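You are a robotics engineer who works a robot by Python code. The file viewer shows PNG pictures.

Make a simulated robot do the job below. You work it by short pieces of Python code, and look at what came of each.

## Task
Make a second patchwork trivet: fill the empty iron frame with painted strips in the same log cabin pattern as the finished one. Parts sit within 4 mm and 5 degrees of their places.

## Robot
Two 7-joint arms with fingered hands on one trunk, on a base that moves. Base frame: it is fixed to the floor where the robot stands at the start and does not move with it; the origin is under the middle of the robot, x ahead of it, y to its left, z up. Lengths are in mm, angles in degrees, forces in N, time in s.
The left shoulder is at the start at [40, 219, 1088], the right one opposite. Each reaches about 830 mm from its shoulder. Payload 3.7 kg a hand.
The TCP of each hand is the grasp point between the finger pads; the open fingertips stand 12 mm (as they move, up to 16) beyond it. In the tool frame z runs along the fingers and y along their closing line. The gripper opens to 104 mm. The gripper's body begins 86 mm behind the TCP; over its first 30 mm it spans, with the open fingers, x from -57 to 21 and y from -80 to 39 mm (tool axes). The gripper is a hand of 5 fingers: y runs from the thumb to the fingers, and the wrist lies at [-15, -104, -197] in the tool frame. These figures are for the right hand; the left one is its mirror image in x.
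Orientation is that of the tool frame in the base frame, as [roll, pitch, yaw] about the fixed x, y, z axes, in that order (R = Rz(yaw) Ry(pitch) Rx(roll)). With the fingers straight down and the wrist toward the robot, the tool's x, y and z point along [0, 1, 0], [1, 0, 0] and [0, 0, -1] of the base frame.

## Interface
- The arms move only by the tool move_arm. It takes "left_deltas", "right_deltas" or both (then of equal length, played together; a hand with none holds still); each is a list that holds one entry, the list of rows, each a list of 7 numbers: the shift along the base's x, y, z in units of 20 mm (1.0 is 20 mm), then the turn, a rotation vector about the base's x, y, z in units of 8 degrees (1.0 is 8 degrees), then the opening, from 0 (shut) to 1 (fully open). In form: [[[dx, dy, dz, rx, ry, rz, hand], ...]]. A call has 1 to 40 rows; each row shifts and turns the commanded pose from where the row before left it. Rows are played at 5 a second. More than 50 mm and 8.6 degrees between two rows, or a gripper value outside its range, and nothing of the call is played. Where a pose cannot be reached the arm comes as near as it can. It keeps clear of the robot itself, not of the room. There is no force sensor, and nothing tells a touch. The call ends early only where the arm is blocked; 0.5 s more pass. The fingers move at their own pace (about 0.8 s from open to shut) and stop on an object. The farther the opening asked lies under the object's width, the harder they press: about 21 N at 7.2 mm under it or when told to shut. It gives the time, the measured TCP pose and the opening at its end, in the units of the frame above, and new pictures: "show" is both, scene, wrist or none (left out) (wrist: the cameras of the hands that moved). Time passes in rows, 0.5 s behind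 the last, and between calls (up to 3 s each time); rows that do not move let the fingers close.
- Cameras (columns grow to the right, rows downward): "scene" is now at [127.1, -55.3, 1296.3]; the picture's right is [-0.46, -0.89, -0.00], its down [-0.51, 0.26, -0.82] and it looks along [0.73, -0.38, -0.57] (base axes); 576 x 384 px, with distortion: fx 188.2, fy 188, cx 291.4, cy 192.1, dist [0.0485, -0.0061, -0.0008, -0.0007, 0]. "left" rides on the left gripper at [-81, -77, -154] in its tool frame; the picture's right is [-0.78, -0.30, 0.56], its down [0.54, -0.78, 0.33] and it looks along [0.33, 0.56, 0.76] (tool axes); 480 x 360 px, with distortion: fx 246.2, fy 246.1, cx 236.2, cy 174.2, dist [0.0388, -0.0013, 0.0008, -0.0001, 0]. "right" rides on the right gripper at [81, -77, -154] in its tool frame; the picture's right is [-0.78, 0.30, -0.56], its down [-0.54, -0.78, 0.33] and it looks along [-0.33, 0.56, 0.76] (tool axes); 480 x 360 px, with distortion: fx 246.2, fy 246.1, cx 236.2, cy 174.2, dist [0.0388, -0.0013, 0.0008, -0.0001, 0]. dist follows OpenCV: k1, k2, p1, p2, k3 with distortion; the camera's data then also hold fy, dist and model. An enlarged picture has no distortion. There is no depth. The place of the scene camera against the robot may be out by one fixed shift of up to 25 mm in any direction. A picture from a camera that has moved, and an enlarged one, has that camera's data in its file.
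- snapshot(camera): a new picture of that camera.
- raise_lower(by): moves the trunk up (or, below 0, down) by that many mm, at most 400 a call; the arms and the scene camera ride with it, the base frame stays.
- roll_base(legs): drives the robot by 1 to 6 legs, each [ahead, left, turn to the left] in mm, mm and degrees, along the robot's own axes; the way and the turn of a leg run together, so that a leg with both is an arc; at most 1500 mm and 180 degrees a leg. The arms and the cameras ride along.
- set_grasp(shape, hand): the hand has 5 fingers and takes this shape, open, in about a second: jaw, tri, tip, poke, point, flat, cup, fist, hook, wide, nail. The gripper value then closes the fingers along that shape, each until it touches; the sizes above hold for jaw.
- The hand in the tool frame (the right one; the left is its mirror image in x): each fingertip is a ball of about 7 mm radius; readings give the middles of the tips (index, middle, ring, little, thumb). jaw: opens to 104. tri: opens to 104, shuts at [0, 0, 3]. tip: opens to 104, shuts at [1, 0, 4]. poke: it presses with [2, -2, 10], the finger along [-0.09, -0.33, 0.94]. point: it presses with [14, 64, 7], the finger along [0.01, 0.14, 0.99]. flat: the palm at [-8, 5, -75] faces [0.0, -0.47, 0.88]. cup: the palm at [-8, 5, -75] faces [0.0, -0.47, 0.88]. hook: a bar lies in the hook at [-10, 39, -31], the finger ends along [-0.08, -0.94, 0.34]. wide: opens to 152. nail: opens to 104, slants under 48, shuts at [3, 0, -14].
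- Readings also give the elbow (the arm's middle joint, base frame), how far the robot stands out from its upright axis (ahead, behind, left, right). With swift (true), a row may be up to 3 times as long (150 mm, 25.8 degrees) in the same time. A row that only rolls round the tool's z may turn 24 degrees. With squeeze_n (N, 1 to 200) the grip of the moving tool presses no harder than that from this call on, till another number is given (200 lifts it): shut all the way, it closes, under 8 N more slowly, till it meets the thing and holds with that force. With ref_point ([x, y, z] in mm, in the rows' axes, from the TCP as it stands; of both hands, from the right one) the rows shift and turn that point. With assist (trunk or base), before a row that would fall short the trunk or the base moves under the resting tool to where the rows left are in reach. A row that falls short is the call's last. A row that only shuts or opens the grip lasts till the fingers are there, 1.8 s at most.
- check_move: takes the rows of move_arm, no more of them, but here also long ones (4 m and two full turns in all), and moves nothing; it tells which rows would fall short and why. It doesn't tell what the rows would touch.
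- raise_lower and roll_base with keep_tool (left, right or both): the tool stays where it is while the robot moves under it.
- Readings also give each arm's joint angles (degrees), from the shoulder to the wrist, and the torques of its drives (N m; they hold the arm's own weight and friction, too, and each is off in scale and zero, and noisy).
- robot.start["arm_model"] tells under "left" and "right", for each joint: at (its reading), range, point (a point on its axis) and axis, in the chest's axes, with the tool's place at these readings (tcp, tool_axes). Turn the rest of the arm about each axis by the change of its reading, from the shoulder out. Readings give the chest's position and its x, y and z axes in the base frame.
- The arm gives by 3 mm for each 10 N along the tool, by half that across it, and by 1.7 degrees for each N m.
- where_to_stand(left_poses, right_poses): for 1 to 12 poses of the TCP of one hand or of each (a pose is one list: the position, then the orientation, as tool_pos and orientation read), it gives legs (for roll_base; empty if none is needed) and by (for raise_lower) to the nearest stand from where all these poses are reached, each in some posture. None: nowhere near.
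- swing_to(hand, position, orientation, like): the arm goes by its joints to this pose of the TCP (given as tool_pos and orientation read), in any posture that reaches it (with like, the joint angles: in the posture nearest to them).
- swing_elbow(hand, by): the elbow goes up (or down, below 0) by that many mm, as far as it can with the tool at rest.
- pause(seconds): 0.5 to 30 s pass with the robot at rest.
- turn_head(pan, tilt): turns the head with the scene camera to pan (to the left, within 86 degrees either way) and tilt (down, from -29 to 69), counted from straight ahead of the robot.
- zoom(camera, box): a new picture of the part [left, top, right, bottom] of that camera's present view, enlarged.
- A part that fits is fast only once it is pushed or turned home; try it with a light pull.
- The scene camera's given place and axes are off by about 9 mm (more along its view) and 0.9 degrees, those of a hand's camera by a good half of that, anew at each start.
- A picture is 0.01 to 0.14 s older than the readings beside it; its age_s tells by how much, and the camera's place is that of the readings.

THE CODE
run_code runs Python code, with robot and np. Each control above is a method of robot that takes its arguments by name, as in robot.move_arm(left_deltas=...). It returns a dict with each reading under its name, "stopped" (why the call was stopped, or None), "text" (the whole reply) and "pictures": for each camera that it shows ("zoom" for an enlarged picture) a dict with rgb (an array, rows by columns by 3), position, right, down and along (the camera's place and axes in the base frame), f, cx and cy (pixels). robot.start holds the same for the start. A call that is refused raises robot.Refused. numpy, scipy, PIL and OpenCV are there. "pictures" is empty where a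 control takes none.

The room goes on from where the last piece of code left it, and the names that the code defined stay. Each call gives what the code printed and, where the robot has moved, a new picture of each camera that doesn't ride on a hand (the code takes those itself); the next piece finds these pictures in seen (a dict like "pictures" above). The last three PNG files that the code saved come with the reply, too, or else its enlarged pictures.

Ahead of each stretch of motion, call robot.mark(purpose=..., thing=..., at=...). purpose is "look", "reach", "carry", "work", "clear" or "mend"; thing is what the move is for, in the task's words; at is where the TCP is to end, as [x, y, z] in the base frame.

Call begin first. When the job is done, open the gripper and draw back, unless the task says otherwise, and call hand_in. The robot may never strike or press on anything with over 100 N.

Request:
begin()

```text
The code runs in /workdir/runs/start0.
clock: 0.0
left_tool_pos: [598.4, 102.9, 1124.0]
left_orientation: [-180.0, 0.1, 90.2]
left_finger_gap: 103.7
left_shape: jaw
left_fingertips: [[-6.6, 58.1, 3.5], [11.0, 58.8, 4.1], [27.7, 59.6, -0.5], [43.3, 56.8, -19.2], [0.4, -58.8, 1.6]]
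left_joint angles: [92.3, 12.2, -42.6, 71.1, 42.8, -108.4, 36.0]
left_joint torques: [15.84, 0.63, 3.16, 2.8, -0.68, 1.12, -0.03]
left_elbow: [352.3, 272.2, 1116.4]
right_tool_pos: [385.0, -304.6, 1129.4]
right_orientation: [180.0, -0.2, 90.0]
right_finger_gap: 103.4
right_shape: jaw
right_fingertips: [[5.7, 57.8, 3.7], [-11.6, 59.1, 4.2], [-27.9, 59.2, 0.5], [-42.4, 57.4, -19.7], [-0.1, -59.2, 2.4]]
right_joint angles: [1.0, 119.2, 32.4, 117.2, -72.0, 73.4, -138.7]
right_joint torques: [8.69, 8.45, 6.31, -5.97, -0.32, -0.71, 0.0]
right_elbow: [54.5, -493.7, 1252.4]
trunk travel left (down, up): [-325.0, 146.0]
robot x, y, heading: [0.1, 0.0, -0.1]
stands out: [675.0, 387.0, 350.0, 570.0]
chest position: [0.2, -0.1, 1088.8]
chest axes: [[1.0, 0.0, -0.0007], [0.0, 1.0, 0.0006], [0.0007, -0.0006, 1.0]]
head pan, tilt: [-27.2, 34.7]
at 0 s; pictures: scene
```

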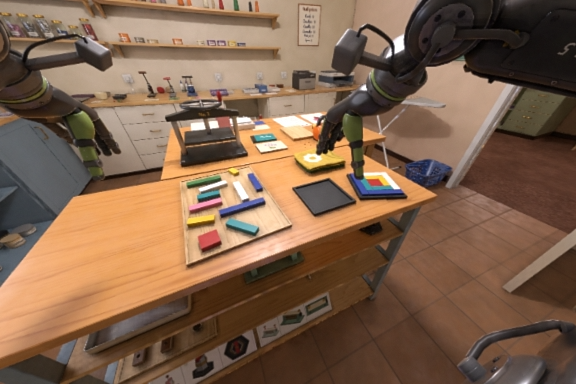

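```python
import numpy as np, cv2
from PIL import Image
print(robot.start.keys())
sc=robot.start['pictures']['scene']
print({k:v for k,v in sc.items() if k!='rgb'})
def sv(p,name):
    Image.fromarray(p['rgb']).save(name)
Z={}
for n,b in dict(tray=[170,160,310,270],frame=[282,165,378,229],done=[340,160,412,208]).items():
    r=robot.zoom(camera='scene',box=b); Z[n]=r['pictures']['zoom']
    print({k:v for k,v in Z[n].items() if k!='rgb'},Z[n]['rgb'].shape)
    sv(Z[n],n+'.png')
print(robot.start['arm_model'])
```

```text
dict_keys(['stopped', 'text', 'clock', 'left_tool_pos', 'left_orientation', 'left_finger_gap', 'left_shape', 'left_fingertips', 'left_joint angles', 'left_joint torques', 'left_elbow', 'right_tool_pos', 'right_orientation', 'right_finger_gap', 'right_shape', 'right_fingertips', 'right_joint angles', 'right_joint torques', 'right_elbow', 'trunk travel left (down, up)', 'robot x, y, heading', 'stands out', 'chest position', 'chest axes', 'head pan, tilt', 'pictures', 'arm_model'])
{'position': array([ 127.1,  -55.3, 1296.3]), 'right': array([-4.566e-01, -8.897e-01, -2.000e-04]), 'down': array([-0.5069,  0.2604, -0.8217]), 'along': array([ 0.7311, -0.3751, -0.5699]), 'f': 188.2, 'cx': 291.4, 'cy': 192.1, 'fy': 188.0, 'dist': array([ 0.0485, -0.0061, -0.0008, -0.0007,  0.    ]), 'model': 'radial', 'age_s': 0.106}
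{'position': array([ 127.1,  -55.3, 1296.3]), 'right': array([-4.566e-01, -8.897e-01, -2.000e-04]), 'down': array([-0.5069,  0.2604, -0.8217]), 'along': array([ 0.7311, -0.3751, -0.5699]), 'f': 660.5, 'cx': 464.1, 'cy': 112.4, 'age_s': 0.106} (384, 576, 3)
{'position': array([ 127.1,  -55.3, 1296.3]), 'right': array([-4.566e-01, -8.897e-01, -2.000e-04]), 'down': array([-0.5069,  0.2604, -0.8217]), 'along': array([ 0.7311, -0.3751, -0.5699]), 'f': 1130.6, 'cx': 58.3, 'cy': 162.5, 'age_s': 0.106} (384, 576, 3)
{'position': array([ 127.1,  -55.3, 1296.3]), 'right': array([-4.566e-01, -8.897e-01, -2.000e-04]), 'down': array([-0.5069,  0.2604, -0.8217]), 'along': array([ 0.7311, -0.3751, -0.5699]), 'f': 1511.1, 'cx': -382.4, 'cy': 256.5, 'age_s': 0.106} (384, 576, 3)
{'left': {'at': [92.28, 12.22, -42.55, 71.06, 42.82, -108.42, 35.97], 'range': [[-66.0, 170.0], [-23.0, 147.0], [-147.0, 147.0], [2.0, 144.0], [-164.0, 164.0], [-115.0, 115.0], [-172.0, 172.0]], 'point': [[39.2, 151.3, -0.9], [39.2, 219.8, -0.9], [132.1, 239.9, 2.8], [351.2, 273.8, 26.5], [408.7, 229.9, 89.4], [493.1, 119.2, 231.7], [526.2, 119.2, 187.8]], 'axis': [[0.0, -1.0, 0.0006], [-0.0406, 0.0006, 0.9992], [-0.9765, -0.2117, -0.0395], [0.1833, -0.7204, -0.6689], [-0.424, 0.556, -0.7149], [-0.4685, -0.8102, -0.3523], [-0.6015, 0.0004, 0.7989]], 'slides': [False, False, False, False, False, False, False], 'tcp': [597.5, 104.1, 34.4], 'tool_axes': [[-0.001, 1.0, -0.0012], [1.0, 0.001, -0.0004], [-0.0004, -0.0012, -1.0]]}, 'right': {'at': [0.96, 119.16, 32.44, 117.16, -72.02, 73.44, -138.72], 'range': [[-66.0, 170.0], [-23.0, 147.0], [-147.0, 147.0], [2.0, 144.0], [-164.0, 164.0], [-115.0, 115.0], [-172.0, 172.0]], 'point': [[39.2, -150.0, -0.7], [39.2, -218.5, -0.6], [38.4, -301.5, 45.8], [53.2, -490.1, 163.7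], [130.7, -444.1, 196.2], [279.5, -318.4, 237.5], [312.7, -318.5, 193.6]], 'axis': [[0.0, -1.0, 0.0006], [-0.9998, 0.0, -0.0175], [-0.0085, -0.8729, 0.4878], [-0.5493, 0.4117, 0.7272], [0.7474, 0.6313, 0.2071], [-0.5251, 0.7522, -0.3981], [0.6033, -0.001, -0.7975]], 'slides': [False, False, False, False, False, False, False], 'tcp': [384.3, -303.6, 40.4], 'tool_axes': [[0.0015, 1.0, -0.0001], [1.0, -0.0015, 0.0018], [0.0018, -0.0001, -1.0]]}}
at 0 s; pictures: tray.png, frame.png, done.png
```

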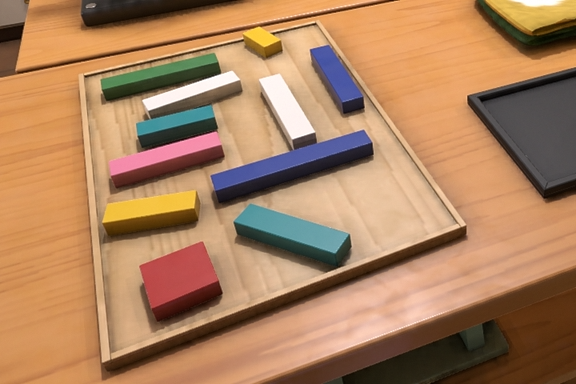

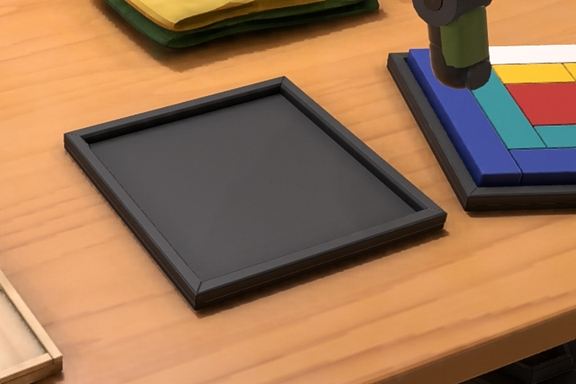

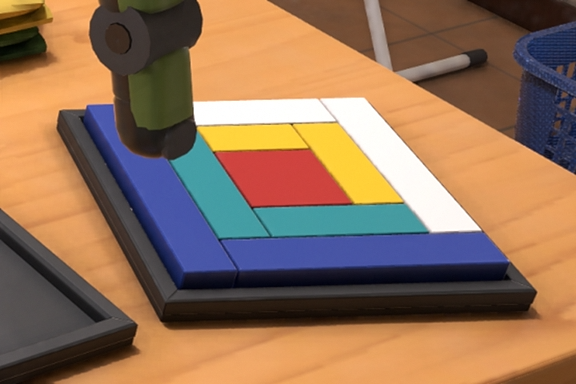

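```python
W0={}
for c in ['left','right']:
    r=robot.snapshot(camera=c); W0[c]=r['pictures'][c]
    print({k:v for k,v in W0[c].items() if k!='rgb'})
    Image.fromarray(W0[c]['rgb']).resize((960,720),Image.LANCZOS).save(c+'.png')
Image.fromarray(sc['rgb']).resize((1440,960),Image.LANCZOS).save('scene.png')
```

```text
{'position': array([ 523.9,   21.1, 1277.1]), 'right': array([-0.2964, -0.7757, -0.5571]), 'down': array([-0.7777,  0.5346, -0.3307]), 'along': array([ 0.5544,  0.3352, -0.7618]), 'f': 246.2, 'cx': 236.2, 'cy': 174.2, 'fy': 246.1, 'dist': array([ 0.0388, -0.0013,  0.0008, -0.0001,  0.    ]), 'model': 'radial', 'age_s': 0.094}
{'position': array([ 308.5, -224.3, 1281.5]), 'right': array([ 0.2961, -0.7769,  0.5557]), 'down': array([-0.7769, -0.5343, -0.3331]), 'along': array([ 0.5557, -0.3331, -0.7617]), 'f': 246.2, 'cx': 236.2, 'cy': 174.2, 'fy': 246.1, 'dist': array([ 0.0388, -0.0013,  0.0008, -0.0001,  0.    ]), 'model': 'radial', 'age_s': 0.085}
at 0 s; pictures: left.png, right.png, scene.png
```

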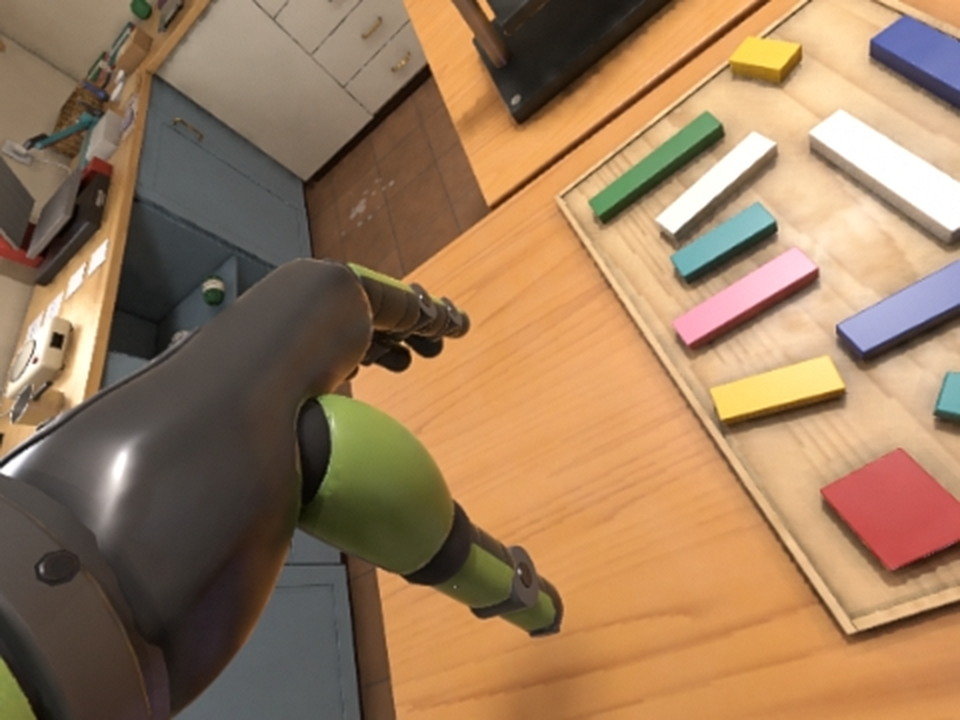

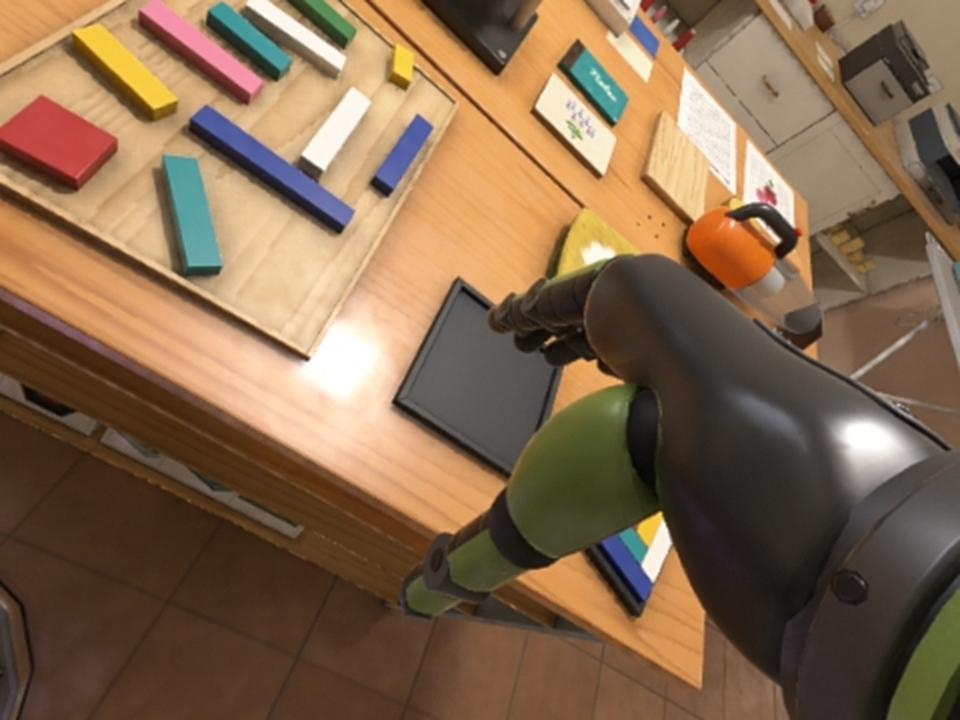

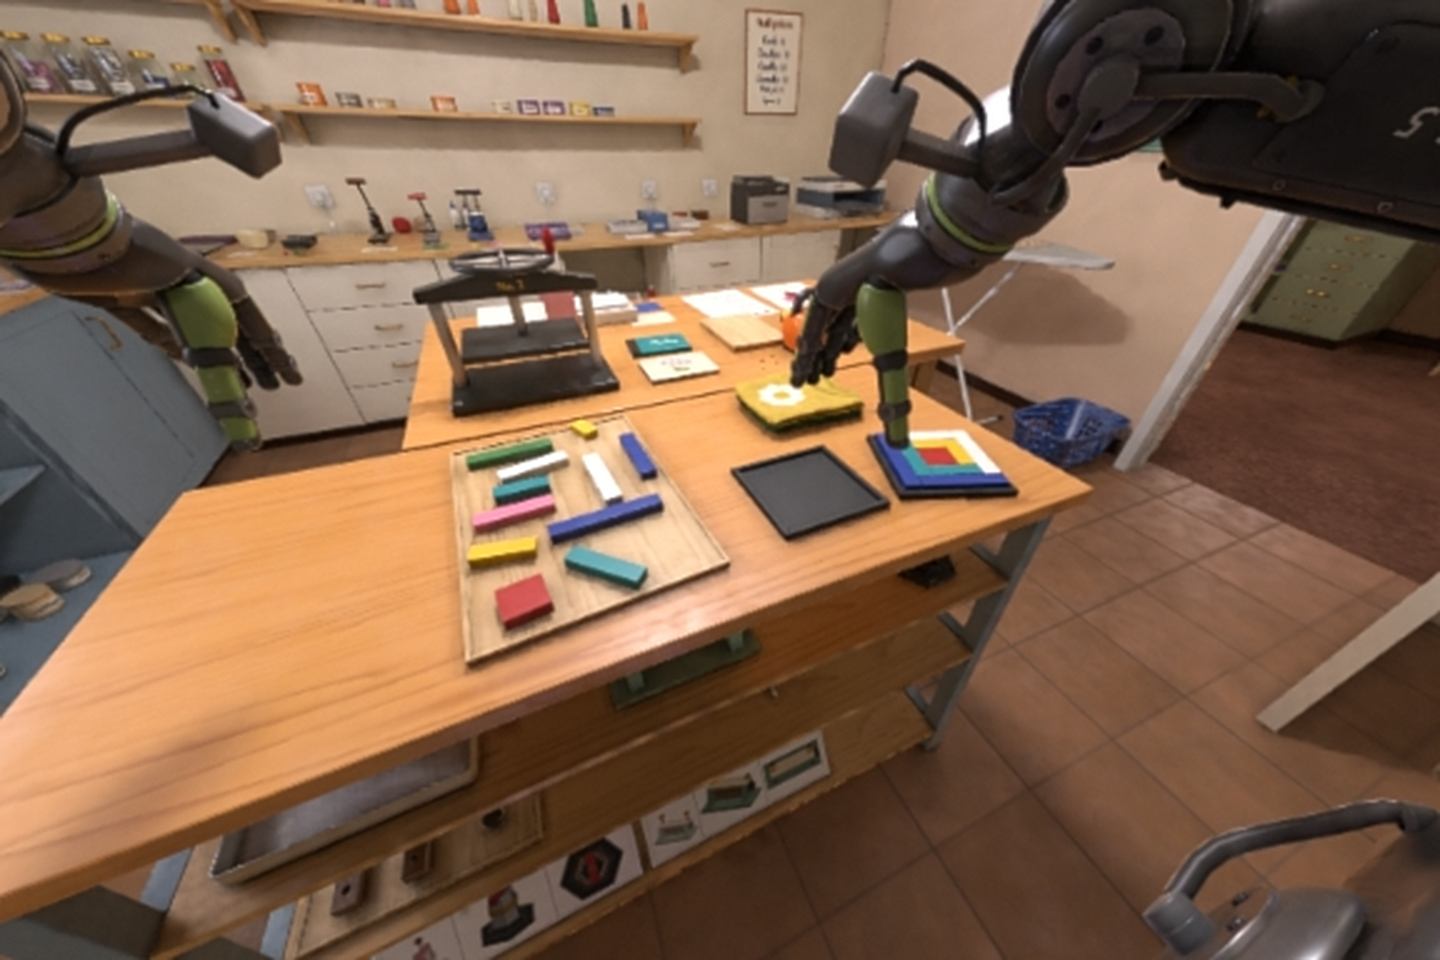

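```python
def camR(p): return np.array([p['right'],p['down'],p['along']],float)
def K_(p): return np.array([[p['f'],0,p['cx']],[0,p.get('fy',p['f']),p['cy']],[0,0,1.]])
def ray(p,uv):
    uv=np.array(uv,float).reshape(-1,1,2)
    n=cv2.undistortPoints(uv,K_(p),np.array(p.get('dist',np.zeros(5)),float)).reshape(-1,2)
    d=np.c_[n,np.ones(len(n))]@camR(p)
    return d/np.linalg.norm(d,axis=1)[:,None]
def proj(p,X):
    X=np.array(X,float).reshape(-1,3)
    c=(X-p['position'])@camR(p).T
    x=c[:,0]/c[:,2]; y=c[:,1]/c[:,2]
    k1,k2,p1,p2,k3=p.get('dist',np.zeros(5))
    r2=x*x+y*y; s=1+k1*r2+k2*r2*r2+k3*r2**3
    xd=x*s+2*p1*x*y+p2*(r2+2*x*x); yd=y*s+p1*(r2+2*y*y)+2*p2*x*y
    return np.c_[p['f']*xd+p['cx'],p.get('fy',p['f'])*yd+p['cy']]
def onz(p,uv,z):
    d=ray(p,uv); t=(z-p['position'][2])/d[:,2]
    return p['position']+d*t[:,None]
def tri(obs):
    A=np.zeros((3,3));b=np.zeros(3)
    for p,uv in obs:
        d=ray(p,uv)[0];M=np.eye(3)-np.outer(d,d);A+=M;b+=M@p['position']
    X=np.linalg.solve(A,b)
    res=[np.linalg.norm(np.cross(X-p['position'],ray(p,uv)[0])) for p,uv in obs]
    return X.round(1),np.round(res,1)
h=lambda u,v:((u+.5)/2-.5,(v+.5)/2-.5)
L,Rr=W0['left'],W0['right']
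print(tri([(L,h(849,632)),(Z['tray'],(107,364))]))
print(tri([(L,h(557,197)),(Z['tray'],(80,74))]))
print(tri([(Rr,h(308,357)),(Z['tray'],(466,229))]))
print(tri([(Rr,h(458,100)),(Z['tray'],(320,21))]))
print('red',tri([(L,h(899,448)),(Rr,h(117,139)),(Z['tray'],(203,241))]))
print('red',tri([(L,h(821,491)),(Rr,h(42,95)),(Z['tray'],(139,265))]))
print('yel',tri([(L,h(829,355)),(Rr,h(178,97)),(Z['tray'],(195,190))]))
print('frame',tri([(Rr,h(393,401)),(Z['frame'],(196,293))]))
print('frame',tri([(Rr,h(458,276)),(Z['frame'],(64,134))]))
def ortho(p,z,x0,x1,y0,y1,s=2.0):
    # picture: up = +x, left = +y
    H=int((x1-x0)*s);Wd=int((y1-y0)*s)
    xs=x1-(np.arange(H)+.5)/s; ys=y1-(np.arange(Wd)+.5)/s
    X,Y=np.meshgrid(xs,ys,indexing='ij')
    uv=proj(p,np.c_[X.ravel(),Y.ravel(),np.full(X.size,z)]).reshape(H,Wd,2).astype(np.float32)
    return cv2.remap(p['rgb'],uv[...,0],uv[...,1],cv2.INTER_CUBIC)
```

```text
(array([495.3,  39.5, 882.3]), array([1.3, 1.3]))
(array([884.8,  39.3, 910.6]), array([0.7, 0.7]))
(array([ 504.4, -256.3,  870. ]), array([5.3, 5.3]))
(array([ 912.2, -248.1,  893.3]), array([5.8, 5.8]))
red (array([572.8, -45.4, 887.7]), array([3.6, 8.6, 8.2]))
red (array([567.7,   3.6, 888.8]), array([3.5, 9.1, 8.9]))
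yel (array([638.6, -50.2, 891.5]), array([3.8, 8.2, 8.1]))
frame (array([ 500.6, -336.7,  889.5]), array([5.7, 5.7]))
frame (array([ 670.5, -344.7,  888.9]), array([6.2, 6.2]))
at 0 s; pictures: none, as the robot has not moved
```

```python
def zm(cam,box):
    return robot.zoom(camera=cam,box=[int(b) for b in box])['pictures']['zoom']
Z['L1']=zm('left',[270,0,480,158]); Z['L2']=zm('left',[290,165,480,330]); Z['R1']=zm('right',[0,0,245,184])
for n in ['L1','L2','R1']:
    print(n,Z[n]['rgb'].shape,Z[n]['f'],Z[n]['cx'],Z[n]['cy'])
    Image.fromarray(Z[n]['rgb']).resize((Z[n]['rgb'].shape[1]*2,Z[n]['rgb'].shape[0]*2),Image.LANCZOS).save(n+'.png')
```

```text
L1 (358, 480, 3) 567.9 -70.3 394.9
L2 (358, 480, 3) 543.6 -61.5 20.3
R1 (358, 480, 3) 487.0 457.3 338.9
at 0 s; pictures: L1.png, L2.png, R1.png
```

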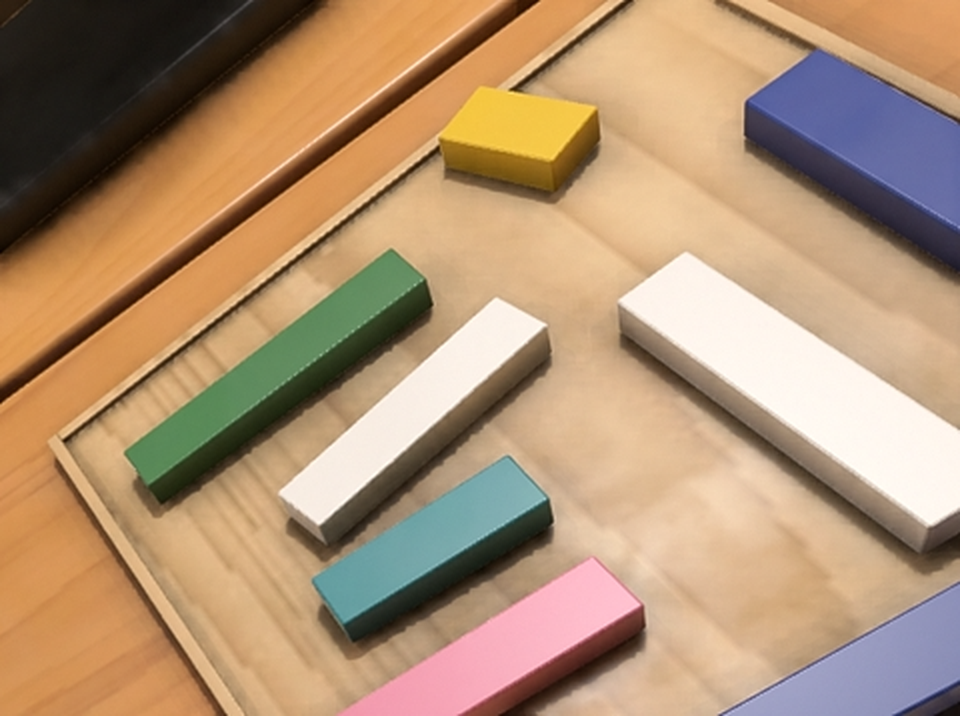

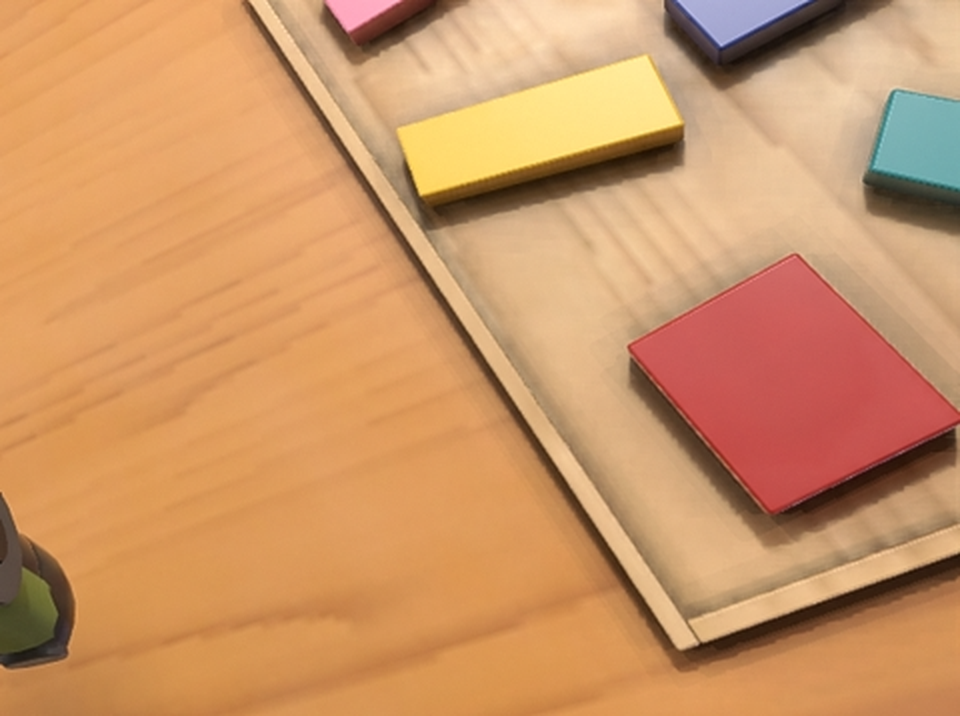

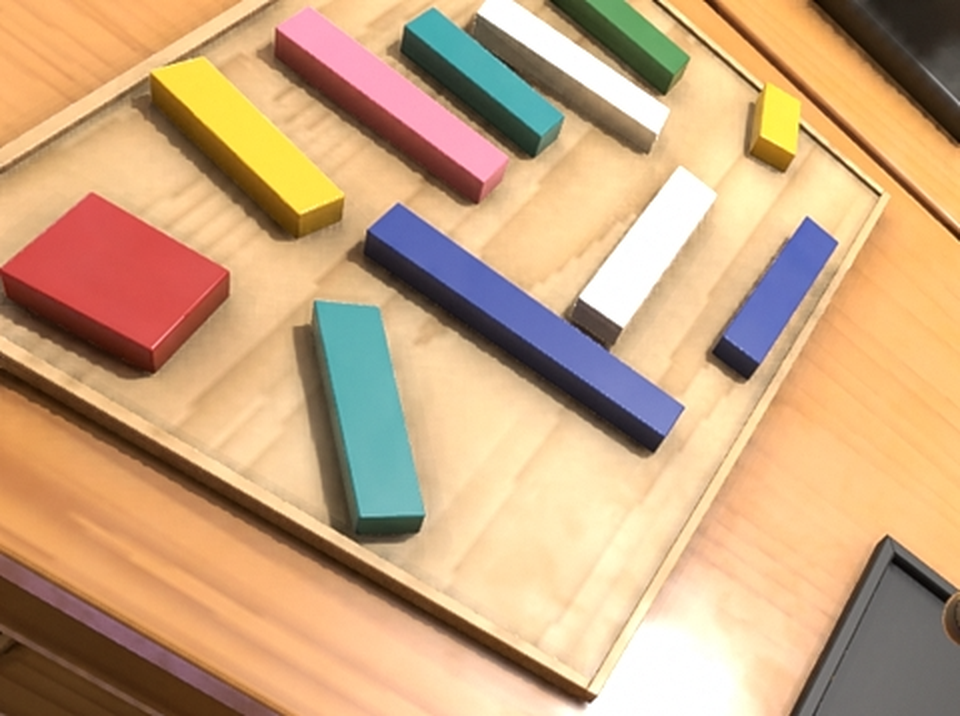

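```python
Z['S1']=zm('scene',[178,162,274,226]); Z['S2']=zm('scene',[180,196,288,268])
for n in ['S1','S2','done']:
    print(n,Z[n]['rgb'].shape,Z[n]['f'],Z[n]['cx'],Z[n]['cy'])
    Image.fromarray(Z[n]['rgb']).resize((Z[n]['rgb'].shape[1]*2,Z[n]['rgb'].shape[0]*2),Image.LANCZOS).save(n+'.png')
```

```text
S1 (384, 576, 3) 1129.2 674.2 180.5
S2 (384, 576, 3) 1010.2 590.9 -21.0
done (384, 576, 3) 1511.1 -382.4 256.5
at 0 s; pictures: S1.png, S2.png, done.png
```

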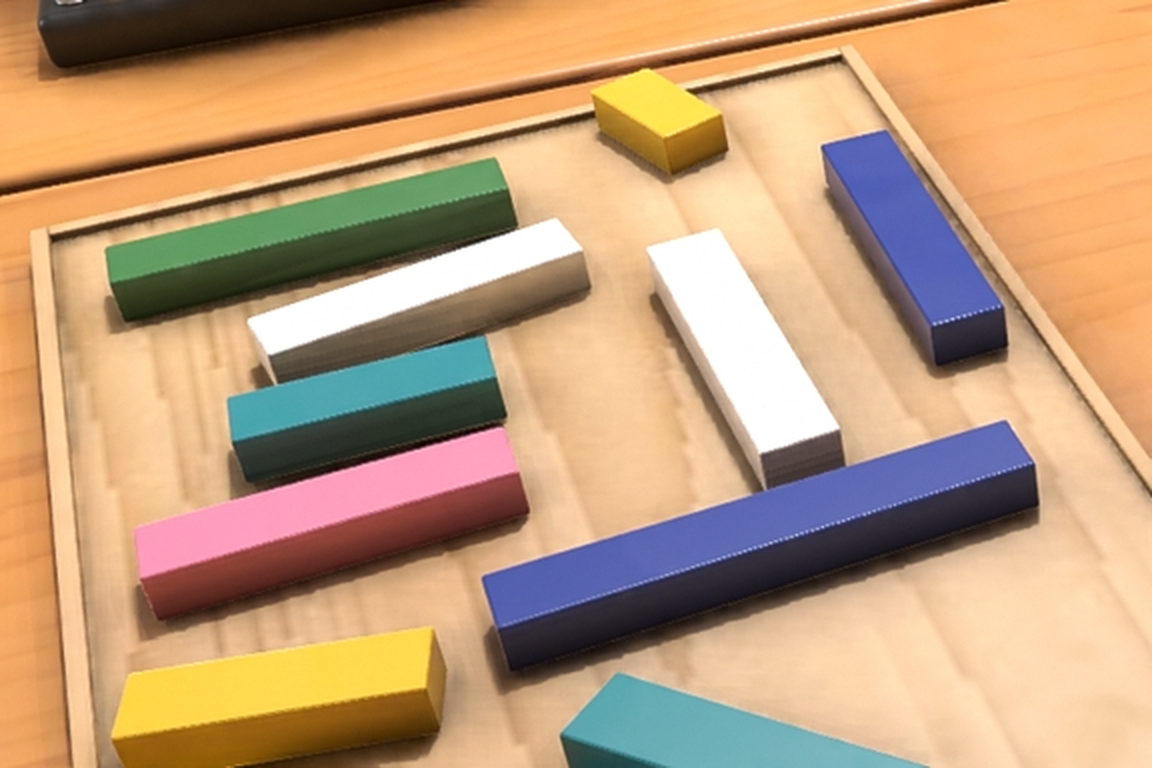

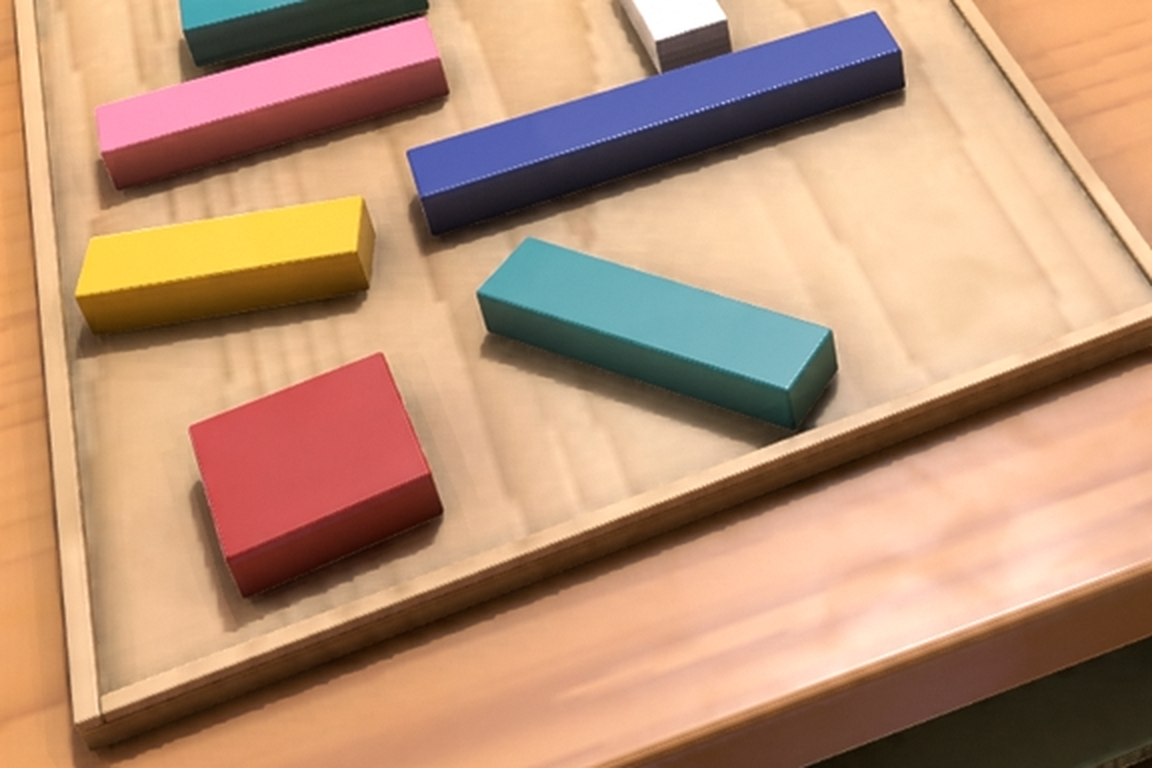

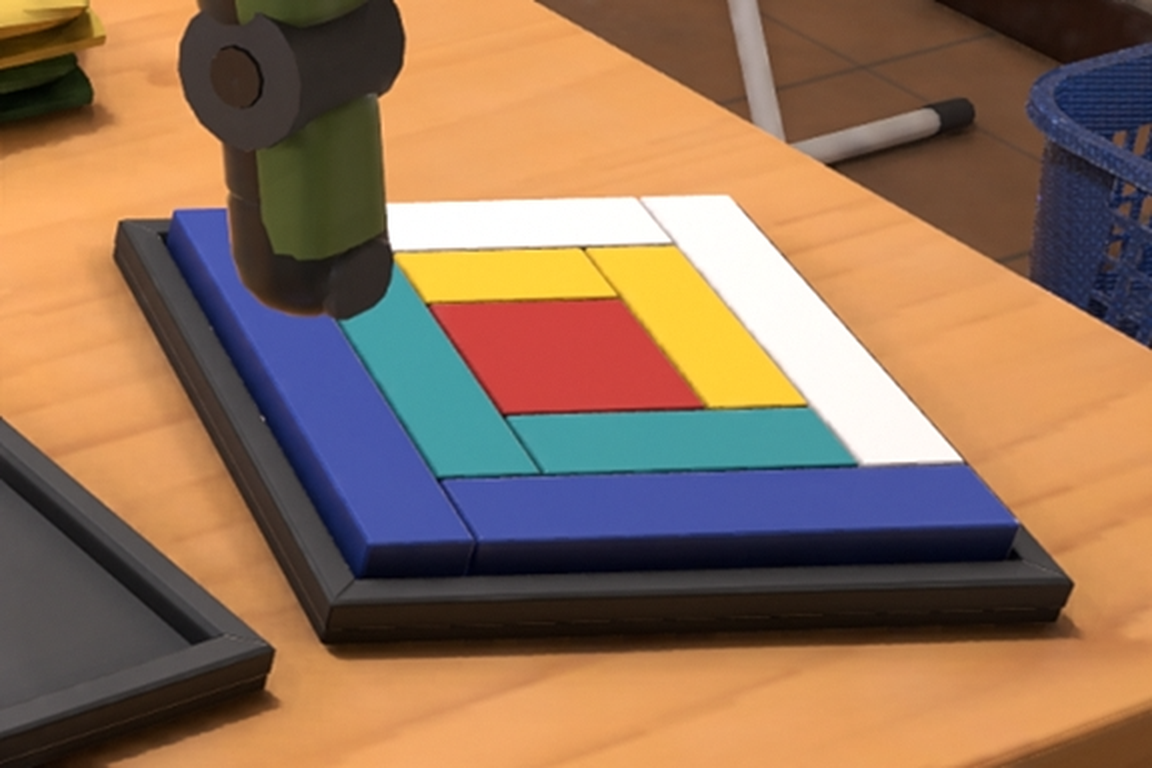

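```python
from scipy.optimize import least_squares
from scipy.spatial.transform import Rotation as Rot
OB={
'S1':dict(gr=dict(FL=(106,247),FR=(494,158),NR=(508,189),NL=(112,283),bNL=(127,321),bNR=(518,228)),
 ws=dict(FL=(248,320),FR=(557,219),NR=(583,250),NL=(267,354),bNR=(591,289)),
 ts=dict(FL=(227,399),FR=(485,337),NR=(495,378),NL=(232,444),bNL=(248,481),bNR=(507,416)),
 pk=dict(FL=(136,528),FR=(503,427),NR=(518,473),NL=(140,579),bNL=(158,619),bNR=(529,512)),
 yl=dict(FL=(129,674),FR=(433,627),NR=(427,686),NL=(112,740)),
 bl=dict(FL=(482,577),FR=(1006,420),NR=(1034,462),NL=(498,628),bNL=(511,671),bNR=(1039,505)),
 wl=dict(FL=(647,248),FR=(718,229),NR=(839,429),NL=(760,453)),
 bs=dict(FL=(822,146),FR=(886,130),NR=(1003,305),NL=(931,324),bNL=(937,366),bNR=(1007,346)),
 ys=dict(FL=(591,92),FR=(646,69),NR=(722,112),NL=(666,138),bNL=(671,175),bNR=(727,150))),
'S2':dict(rd=dict(FL=(190,427),FR=(382,352),NR=(431,473),NL=(227,559),bNL=(246,598),bNR=(442,512)),
 tl=dict(FL=(528,238),FR=(832,329),NR=(789,390),NL=(477,292),bNR=(795,430),bNL=(488,332)),
 yl=dict(FL=(92,238),FR=(362,196),NR=(357,249),NL=(76,297),bNL=(93,334),bNR=(367,289)),
 bl=dict(FL=(407,151),FR=(876,11),NR=(901,48),NL=(421,196))),
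'L1':dict(gr=dict(FL=(124,453),FR=(391,249),NR=(426,280),NL=(149,486),bNL=(160,503),bNR=(433,304)),
 ws=dict(FL=(278,492),FR=(498,297),NR=(547,326),NL=(319,526),bNL=(327,545),bNR=(551,351)),
 ts=dict(FL=(312,580),FR=(508,456),NR=(549,499),NL=(343,625),bNL=(353,642),bNR=(553,522)),
 pk=dict(FR=(594,556),NR=(644,605)),
 ys=dict(FL=(439,138),FR=(481,86),NR=(598,106),NL=(551,162),bFL=(444,167),bNL=(554,192)),
 wl=dict(FL=(618,302),FR=(686,252),NL=(928,527),bFL=(620,333),bNL=(921,553)),
 bs=dict(FL=(746,99),FR=(817,49),bFL=(745,135))),
'L2':dict(yl=dict(FL=(397,129),FR=(648,55),NR=(684,124),NL=(421,197)),
 rd=dict(FL=(628,348),FR=(797,253),NL=(772,513)),tl=dict(FL=(894,89),NL=(867,169)),bl=dict(NL=(720,50))),
'R1':dict(rd=dict(FL=(92,192),FR=(229,272),NR=(153,349),NL=(1,270),bNR=(155,372),bFR=(229,294)),
 yl=dict(FL=(204,56),FR=(343,197),NR=(299,214),NL=(150,73),bNR=(299,238),bFR=(342,219)),
 pk=dict(FL=(310,7),FR=(508,158),NR=(480,181),NL=(275,30),bNR=(478,203)),
 ts=dict(FL=(435,8),FR=(564,117),NR=(537,137),NL=(403,27),bNR=(533,158)),
 ws=dict(FR=(670,110),NR=(655,133)),
 bl=dict(FL=(399,203),FR=(685,407),NR=(661,434),NL=(366,231),bNR=(654,453),bNL=(364,254)),
 tl=dict(FL=(380,307),FR=(424,516),NR=(358,518),NL=(314,300),bNR=(356,534),bFR=(419,532)),
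 wl=dict(FL=(681,166),FR=(716,193),NR=(622,328),NL=(579,298)),
 bs=dict(FL=(807,216),FR=(838,243),NR=(758,362),NL=(722,336)),
 ys=dict(FL=(767,82),FR=(802,101),NR=(794,154),NL=(756,133)))}
CAMOF={'S':'scene','L':'left','R':'right'}
def corr(p,e):
    q=dict(p);R=camR(p)
    u,_,vt=np.linalg.svd(R);R=u@vt
    q['position']=p['position']+R.T@e[:3]
    R2=(R.T@Rot.from_rotvec(np.radians(e[3:])).as_matrix()).T
    q['right'],q['down'],q['along']=R2
    return q
SG=dict(FL=(1,1),FR=(1,-1),NR=(-1,-1),NL=(-1,1))
def corner(b,k,zt,H):
    x,y,a,sx,sy=b;s=SG[k[-2:]];c,sn=np.cos(np.radians(a)),np.sin(np.radians(a))
    dx,dy=s[0]*sx/2,s[1]*sy/2
    return np.array([x+c*dx-sn*dy,y+sn*dx+c*dy,zt-(H if k[0]=='b' else 0)])
names=['rd','ys','yl','ts','tl','ws','wl','bs','bl','gr','pk']
B0={}
for n in names:
    o,p=(OB['S1'][n],Z['S1']) if n in OB['S1'] else (OB['S2'][n],Z['S2'])
    P={k:onz(p,h(*o[k]),895)[0] for k in SG}
    c=np.mean(list(P.values()),0);ex=(P['FL']+P['FR']-P['NL']-P['NR'])/2;ey=(P['FL']-P['FR']+P['NL']-P['NR'])/2
    B0[n]=[c[0],c[1],np.degrees(np.arctan2(ex[1],ex[0])),np.linalg.norm(ex),np.linalg.norm(ey)]
def unpack(v):
    E=dict(scene=v[0:6],left=v[6:12],right=v[12:18]);return E,v[18],v[19],{n:v[20+5*i:25+5*i] for i,n in enumerate(names)}
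def res(v):
    E,zt,H,B=unpack(v);r=[]
    for pn,o in OB.items():
        q=corr(Z[pn],E[CAMOF[pn[0]]])
        X=[corner(B[n],k,zt,H) for n in o for k in o[n]];U=[h(*o[n][k]) for n in o for k in o[n]]
        r.append(((proj(q,X)-U)/0.7).ravel())
    r.append(E['scene']/[12,12,14,.6,.6,.6]);r.append(E['left']/[3,3,4,.35,.35,.35]);r.append(E['right']/[3,3,4,.35,.35,.35])
    return np.concatenate(r)
v0=np.r_[np.zeros(18),895,16,np.concatenate([B0[n] for n in names])]
s=least_squares(res,v0,loss='soft_l1');E,zt,H,B=unpack(s.x)
cov=np.linalg.inv(s.jac.T@s.jac);sd=np.sqrt(np.diag(cov))
np.set_printoptions(suppress=True,precision=2,linewidth=150)
print(E,zt,H,sd[:25],np.sqrt(np.mean(s.fun**2)),np.abs(s.fun).max())
for n in names: print(n,B[n])
```

```text
{'scene': array([12.6 ,  0.05,  3.87, -1.28, -0.4 , -0.17]), 'left': array([ 0.86, -0.49,  2.47, -0.06, -0.11,  0.13]), 'right': array([-0.29, -0.48, -4.67, -0.32, -0.61,  0.03])} 876.8088449099251 15.588726441646132 [3.01 3.68 4.55 0.12 0.23 0.17 3.02 2.48 4.32 0.21 0.26 0.23 2.51 2.87 3.8  0.21 0.21 0.22 7.6  0.29 4.09 2.93 0.32 0.83 0.8 ] 0.6689771715326619 2.553413720437691
rd [544.54 -21.19   5.29  49.92  50.37]
ys [ 900.91 -168.5    19.76   49.58   24.83]
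yl [636.77  -9.33 -12.79  24.29  76.4 ]
ts [762.76 -46.82  -1.51  23.84  76.22]
tl [ 553.34 -115.28  -48.17   24.37  102.5 ]
ws [814.86 -71.16   9.13  23.94 102.3 ]
wl [ 739.05 -157.97    2.29  127.46   24.36]
bs [ 778.79 -226.96   -0.23  127.22   23.89]
bl [ 644.25 -142.11    0.77   23.73  154.44]
gr [874.04 -44.23   0.63  23.99 127.63]
pk [710.01 -30.99   0.55  24.21 102.3 ]
at 0 s; pictures: none, as the robot has not moved
```

```python
Z['SF']=zm('scene',[286,170,364,222])
Z['RF']=zm('right',[180,128,330,240])
Z['RD']=zm('right',[265,240,365,315])
for n in ['SF','RF','RD']:
    print(n,Z[n]['rgb'].shape,Z[n]['f'],Z[n]['cx'],Z[n]['cy'])
    im=(255*(Z[n]['rgb']/255.)**0.7).astype(np.uint8)
    Image.fromarray(im).resize((Z[n]['rgb'].shape[1]*2,Z[n]['rgb'].shape[0]*2),Image.LANCZOS).save(n+'.png')
```

```text
SF (384, 576, 3) 1389.1 41.3 162.9
RF (358, 480, 3) 789.8 180.2 148.1
RD (358, 480, 3) 1193.0 -136.9 -314.6
at 0 s; pictures: SF.png, RF.png, RD.png
```

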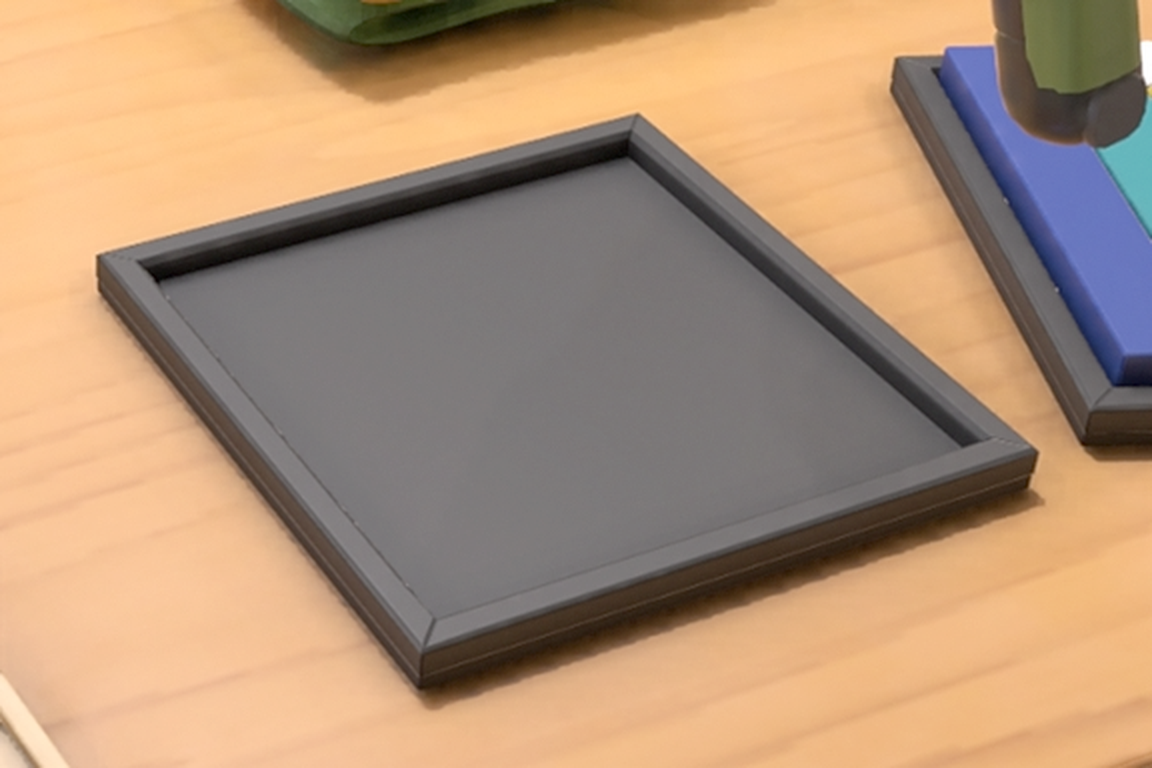

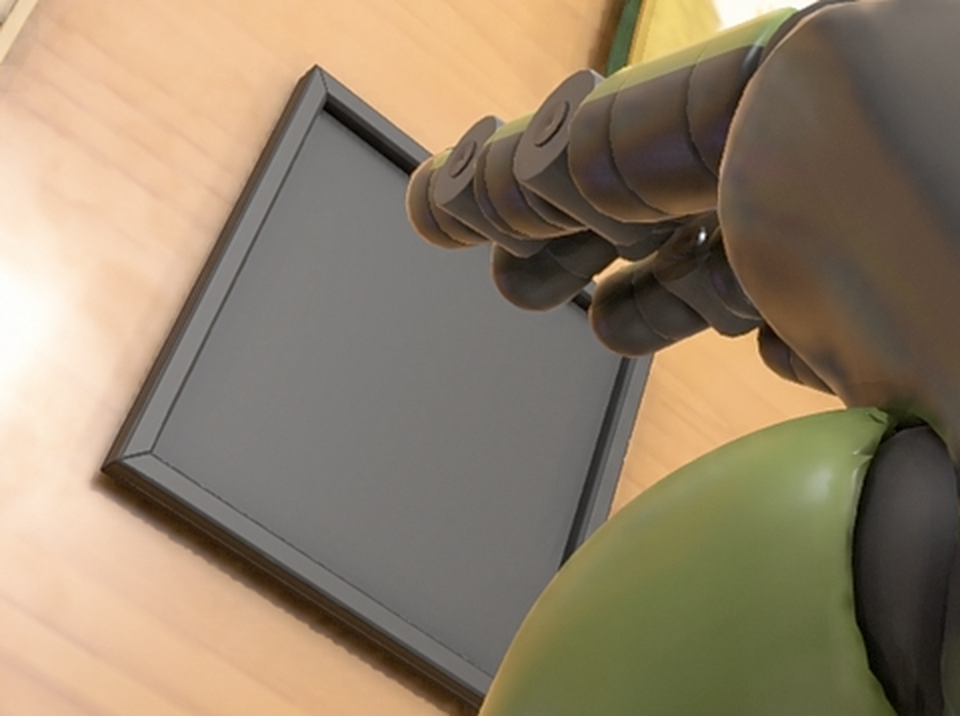

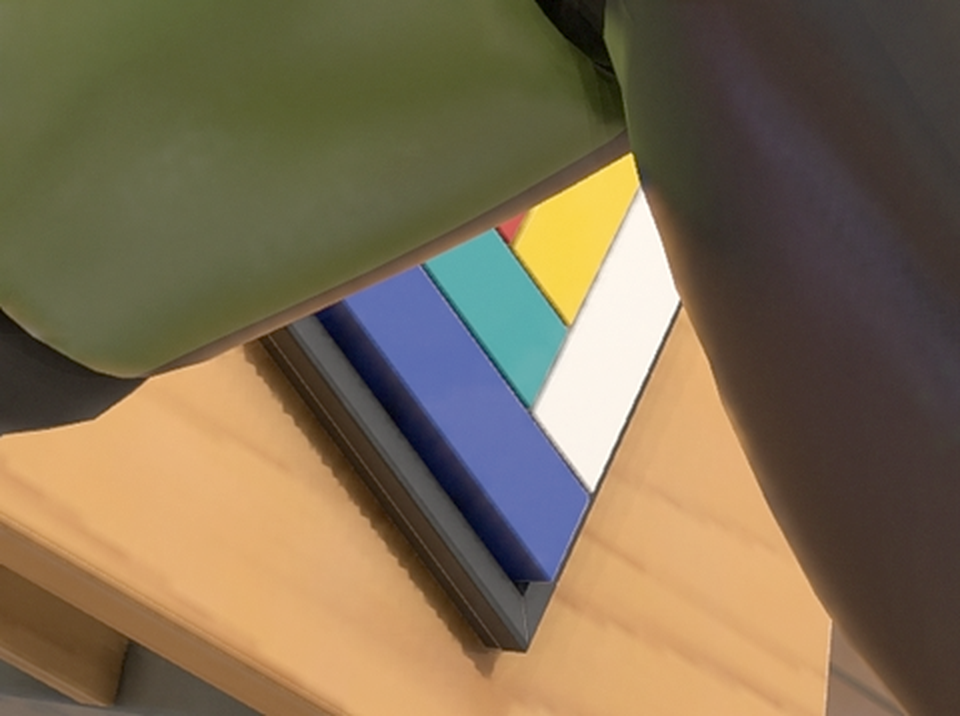

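```python
C=lambda n:corr(Z[n],E[CAMOF[n[0]]] if n[0] in CAMOF else E['scene'])
sf,rf,dn=C('SF'),C('RF'),C('done')
print(tri([(sf,h(98,255)),(rf,h(317,65))]),tri([(sf,h(421,655)),(rf,h(117,461))]),tri([(sf,h(420,688)),(rf,h(101,470))]),tri([(sf,h(435,618)),(rf,h(152,453))]))
for z in [870]:
    P=np.array([onz(sf,h(*u),z)[0] for u in [(98,255),(638,113),(1037,451),(421,655)]]);print(P,np.linalg.norm(P-np.roll(P,1,0),axis=1))
    P=np.array([onz(sf,h(*u),z-1)[0] for u in [(137,262),(632,133),(985,440),(435,618)]]);print(P,np.linalg.norm(P-np.roll(P,1,0),axis=1))
P=np.array([onz(dn,h(*u),878)[0] for u in [(174,210),(730,196),(1018,522),(368,545)]]);print(P,np.linalg.norm(P-np.roll(P,1,0),axis=1))
print(tri([(dn,h(1018,522)),(C('RD'),h(552,580))]),tri([(dn,h(807,406)),(C('RD'),h(568,326))]),tri([(dn,h(1060,621)),(C('RD'),h(496,647))]))
a=ortho(sf,870,470,720,-560,-310,3);b=ortho(dn,878,420,720,-800,-500,2.5)
Image.fromarray(np.hstack([(255*(a/255.)**0.7).astype(np.uint8),b])).save('o.png')
```

```text
(array([ 681.4, -352.7,  863. ]), array([0.3, 0.3])) (array([ 507.4, -347.1,  861. ]), array([0.7, 0.7])) (array([ 506.1, -346.5,  852.2]), array([0.4, 0.4])) (array([ 514.8, -355.5,  862.9]), array([0.7, 0.7]))
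[[ 672.7  -347.96  870.  ]
 [ 666.54 -520.57  870.  ]
 [ 493.77 -514.19  870.  ]
 [ 499.88 -340.83  870.  ]] [172.97 172.72 172.89 173.46]
[[ 666.29 -356.46  869.  ]
 [ 659.64 -513.61  869.  ]
 [ 503.75 -506.86  869.  ]
 [ 509.76 -350.93  869.  ]] [156.63 157.29 156.03 156.05]
[[ 645.47 -614.84  878.  ]
 [ 582.66 -755.19  878.  ]
 [ 444.92 -693.29  878.  ]
 [ 506.47 -552.03  878.  ]] [152.53 153.76 151.01 154.09]
(array([ 447.7, -698.9,  874.4]), array([0.2, 0.2])) (array([ 505.2, -696.4,  873.4]), array([0.1, 0.1])) (array([ 435.9, -712. ,  848.6]), array([0.4, 0.4]))
at 0 s; pictures: o.png
```

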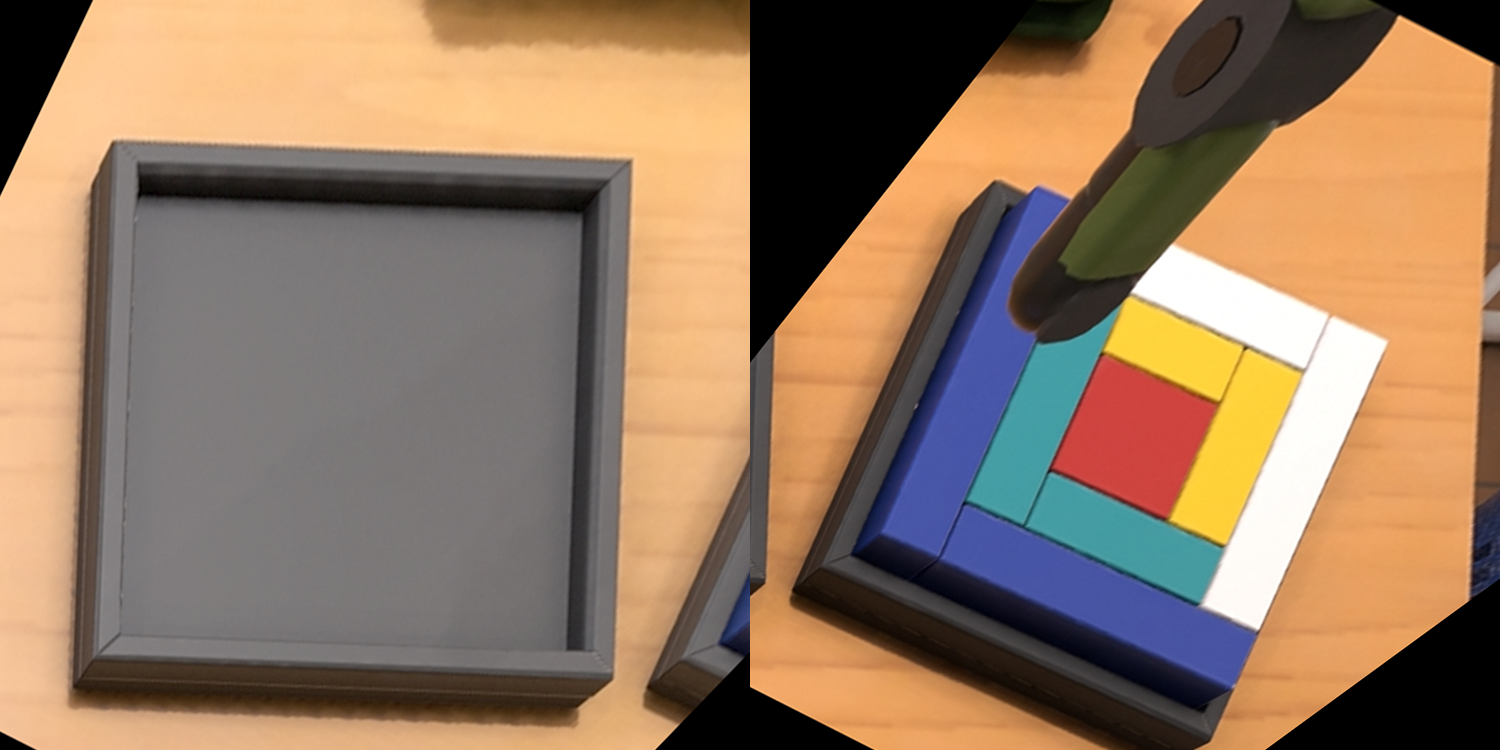

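```python
S0=corr(sc,E['scene']);R0=corr(Rr,E['right']);L0=corr(L,E['left'])
h25=lambda u,v:((u+.5)/2.5-.5,(v+.5)/2.5-.5)
print('table front edge',onz(S0,[h25(1091,489),h25(300,790),h25(0,895)],853))
for z in [0,100,200,300,400]: print('base?',z,onz(R0,[h(33,660),h(15,595)],z).round(0).tolist())
print('leg foot',onz(S0,[h25(925,750)],0), tri([(S0,h25(1050,517)),(R0,h(640,650))]))
s1=C('S1');s2=C('S2')
print('tray',onz(s1,[h(30,231),h(849,45)],865),onz(s2,[h(76,725)],865),onz(C('R1'),[h(592,698),h(888,193)],865))
def ori(az): return [180,0,90+az]
P=[[901,-168,877]+ori(20),[815,-71,877]+ori(9),[779,-227,877]+ori(90),[763,-47,877]+ori(88),[739,-158,877]+ori(92),[544,-21,877]+ori(95),[553,-115,877]+ori(-48),[530,-435,877]+ori(-2),[660,-435,877]+ori(-2),[595,-500,877]+ori(88),[595,-370,877]+ori(88)]
r=robot.where_to_stand(right_poses=P);print(r['text'])
for p in P: print(p,robot.where_to_stand(right_poses=[p])['text'].replace('\n',' | ')[:200])
```

```text
table front edge [[ 399.02 -820.39  853.  ]
 [ 440.34  166.1   853.  ]
 [ 456.98  331.36  853.  ]]
base? 0 [[143.0, -205.0, 0.0], [219.0, -118.0, 0.0]]
base? 100 [[156.0, -206.0, 100.0], [226.0, -126.0, 100.0]]
base? 200 [[168.0, -208.0, 200.0], [233.0, -134.0, 200.0]]
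base? 300 [[181.0, -209.0, 300.0], [239.0, -142.0, 300.0]]
base? 400 [[194.0, -210.0, 400.0], [246.0, -150.0, 400.0]]
leg foot [[ 428.   -785.41    0.  ]] (array([ 419.4, -793.2,  791.8]), array([0.6, 0.6]))
tray [[ 930.96   45.76  865.  ]
 [ 934.61 -251.21  865.  ]] [[493.84  40.96 865.  ]] [[ 495.81 -257.14  865.  ]
 [ 934.47 -249.96  865.  ]]
legs: [[150.0, -75.0, 0.0], [0.0, 0.0, 30.0]]
by: 0.0
[901, -168, 877, 180, 0, 110] legs: [[150.0, 0.0, 0.0], [0.0, 0.0, 60.0]] | by: 0.0
[815, -71, 877, 180, 0, 99] legs: [[150.0, 0.0, 0.0], [0.0, 0.0, 15.0]] | by: 0.0
[779, -227, 877, 180, 0, 180] legs: [[150.0, -150.0, 0.0], [0.0, 0.0, 30.0]] | by: 0.0
[763, -47, 877, 180, 0, 178] legs: [[150.0, 0.0, 0.0], [0.0, 0.0, 30.0]] | by: 0.0
[739, -158, 877, 180, 0, 182] legs: [[150.0, 0.0, 0.0], [0.0, 0.0, 30.0]] | by: 0.0
[544, -21, 877, 180, 0, 185] legs: [[75.0, 0.0, 0.0]] | by: 0.0
[553, -115, 877, 180, 0, 42] legs: [] | by: 0.0
[530, -435, 877, 180, 0, 88] legs: [] | by: 0.0
[660, -435, 877, 180, 0, 88] legs: [[75.0, -75.0, 0.0]] | by: 0.0
[595, -500, 877, 180, 0, 178] legs: [[150.0, -150.0, 0.0]] | by: 0.0
[595, -370, 877, 180, 0, 178] legs: [[150.0, 0.0, 0.0]] | by: 0.0
at 0 s; pictures: scene
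```

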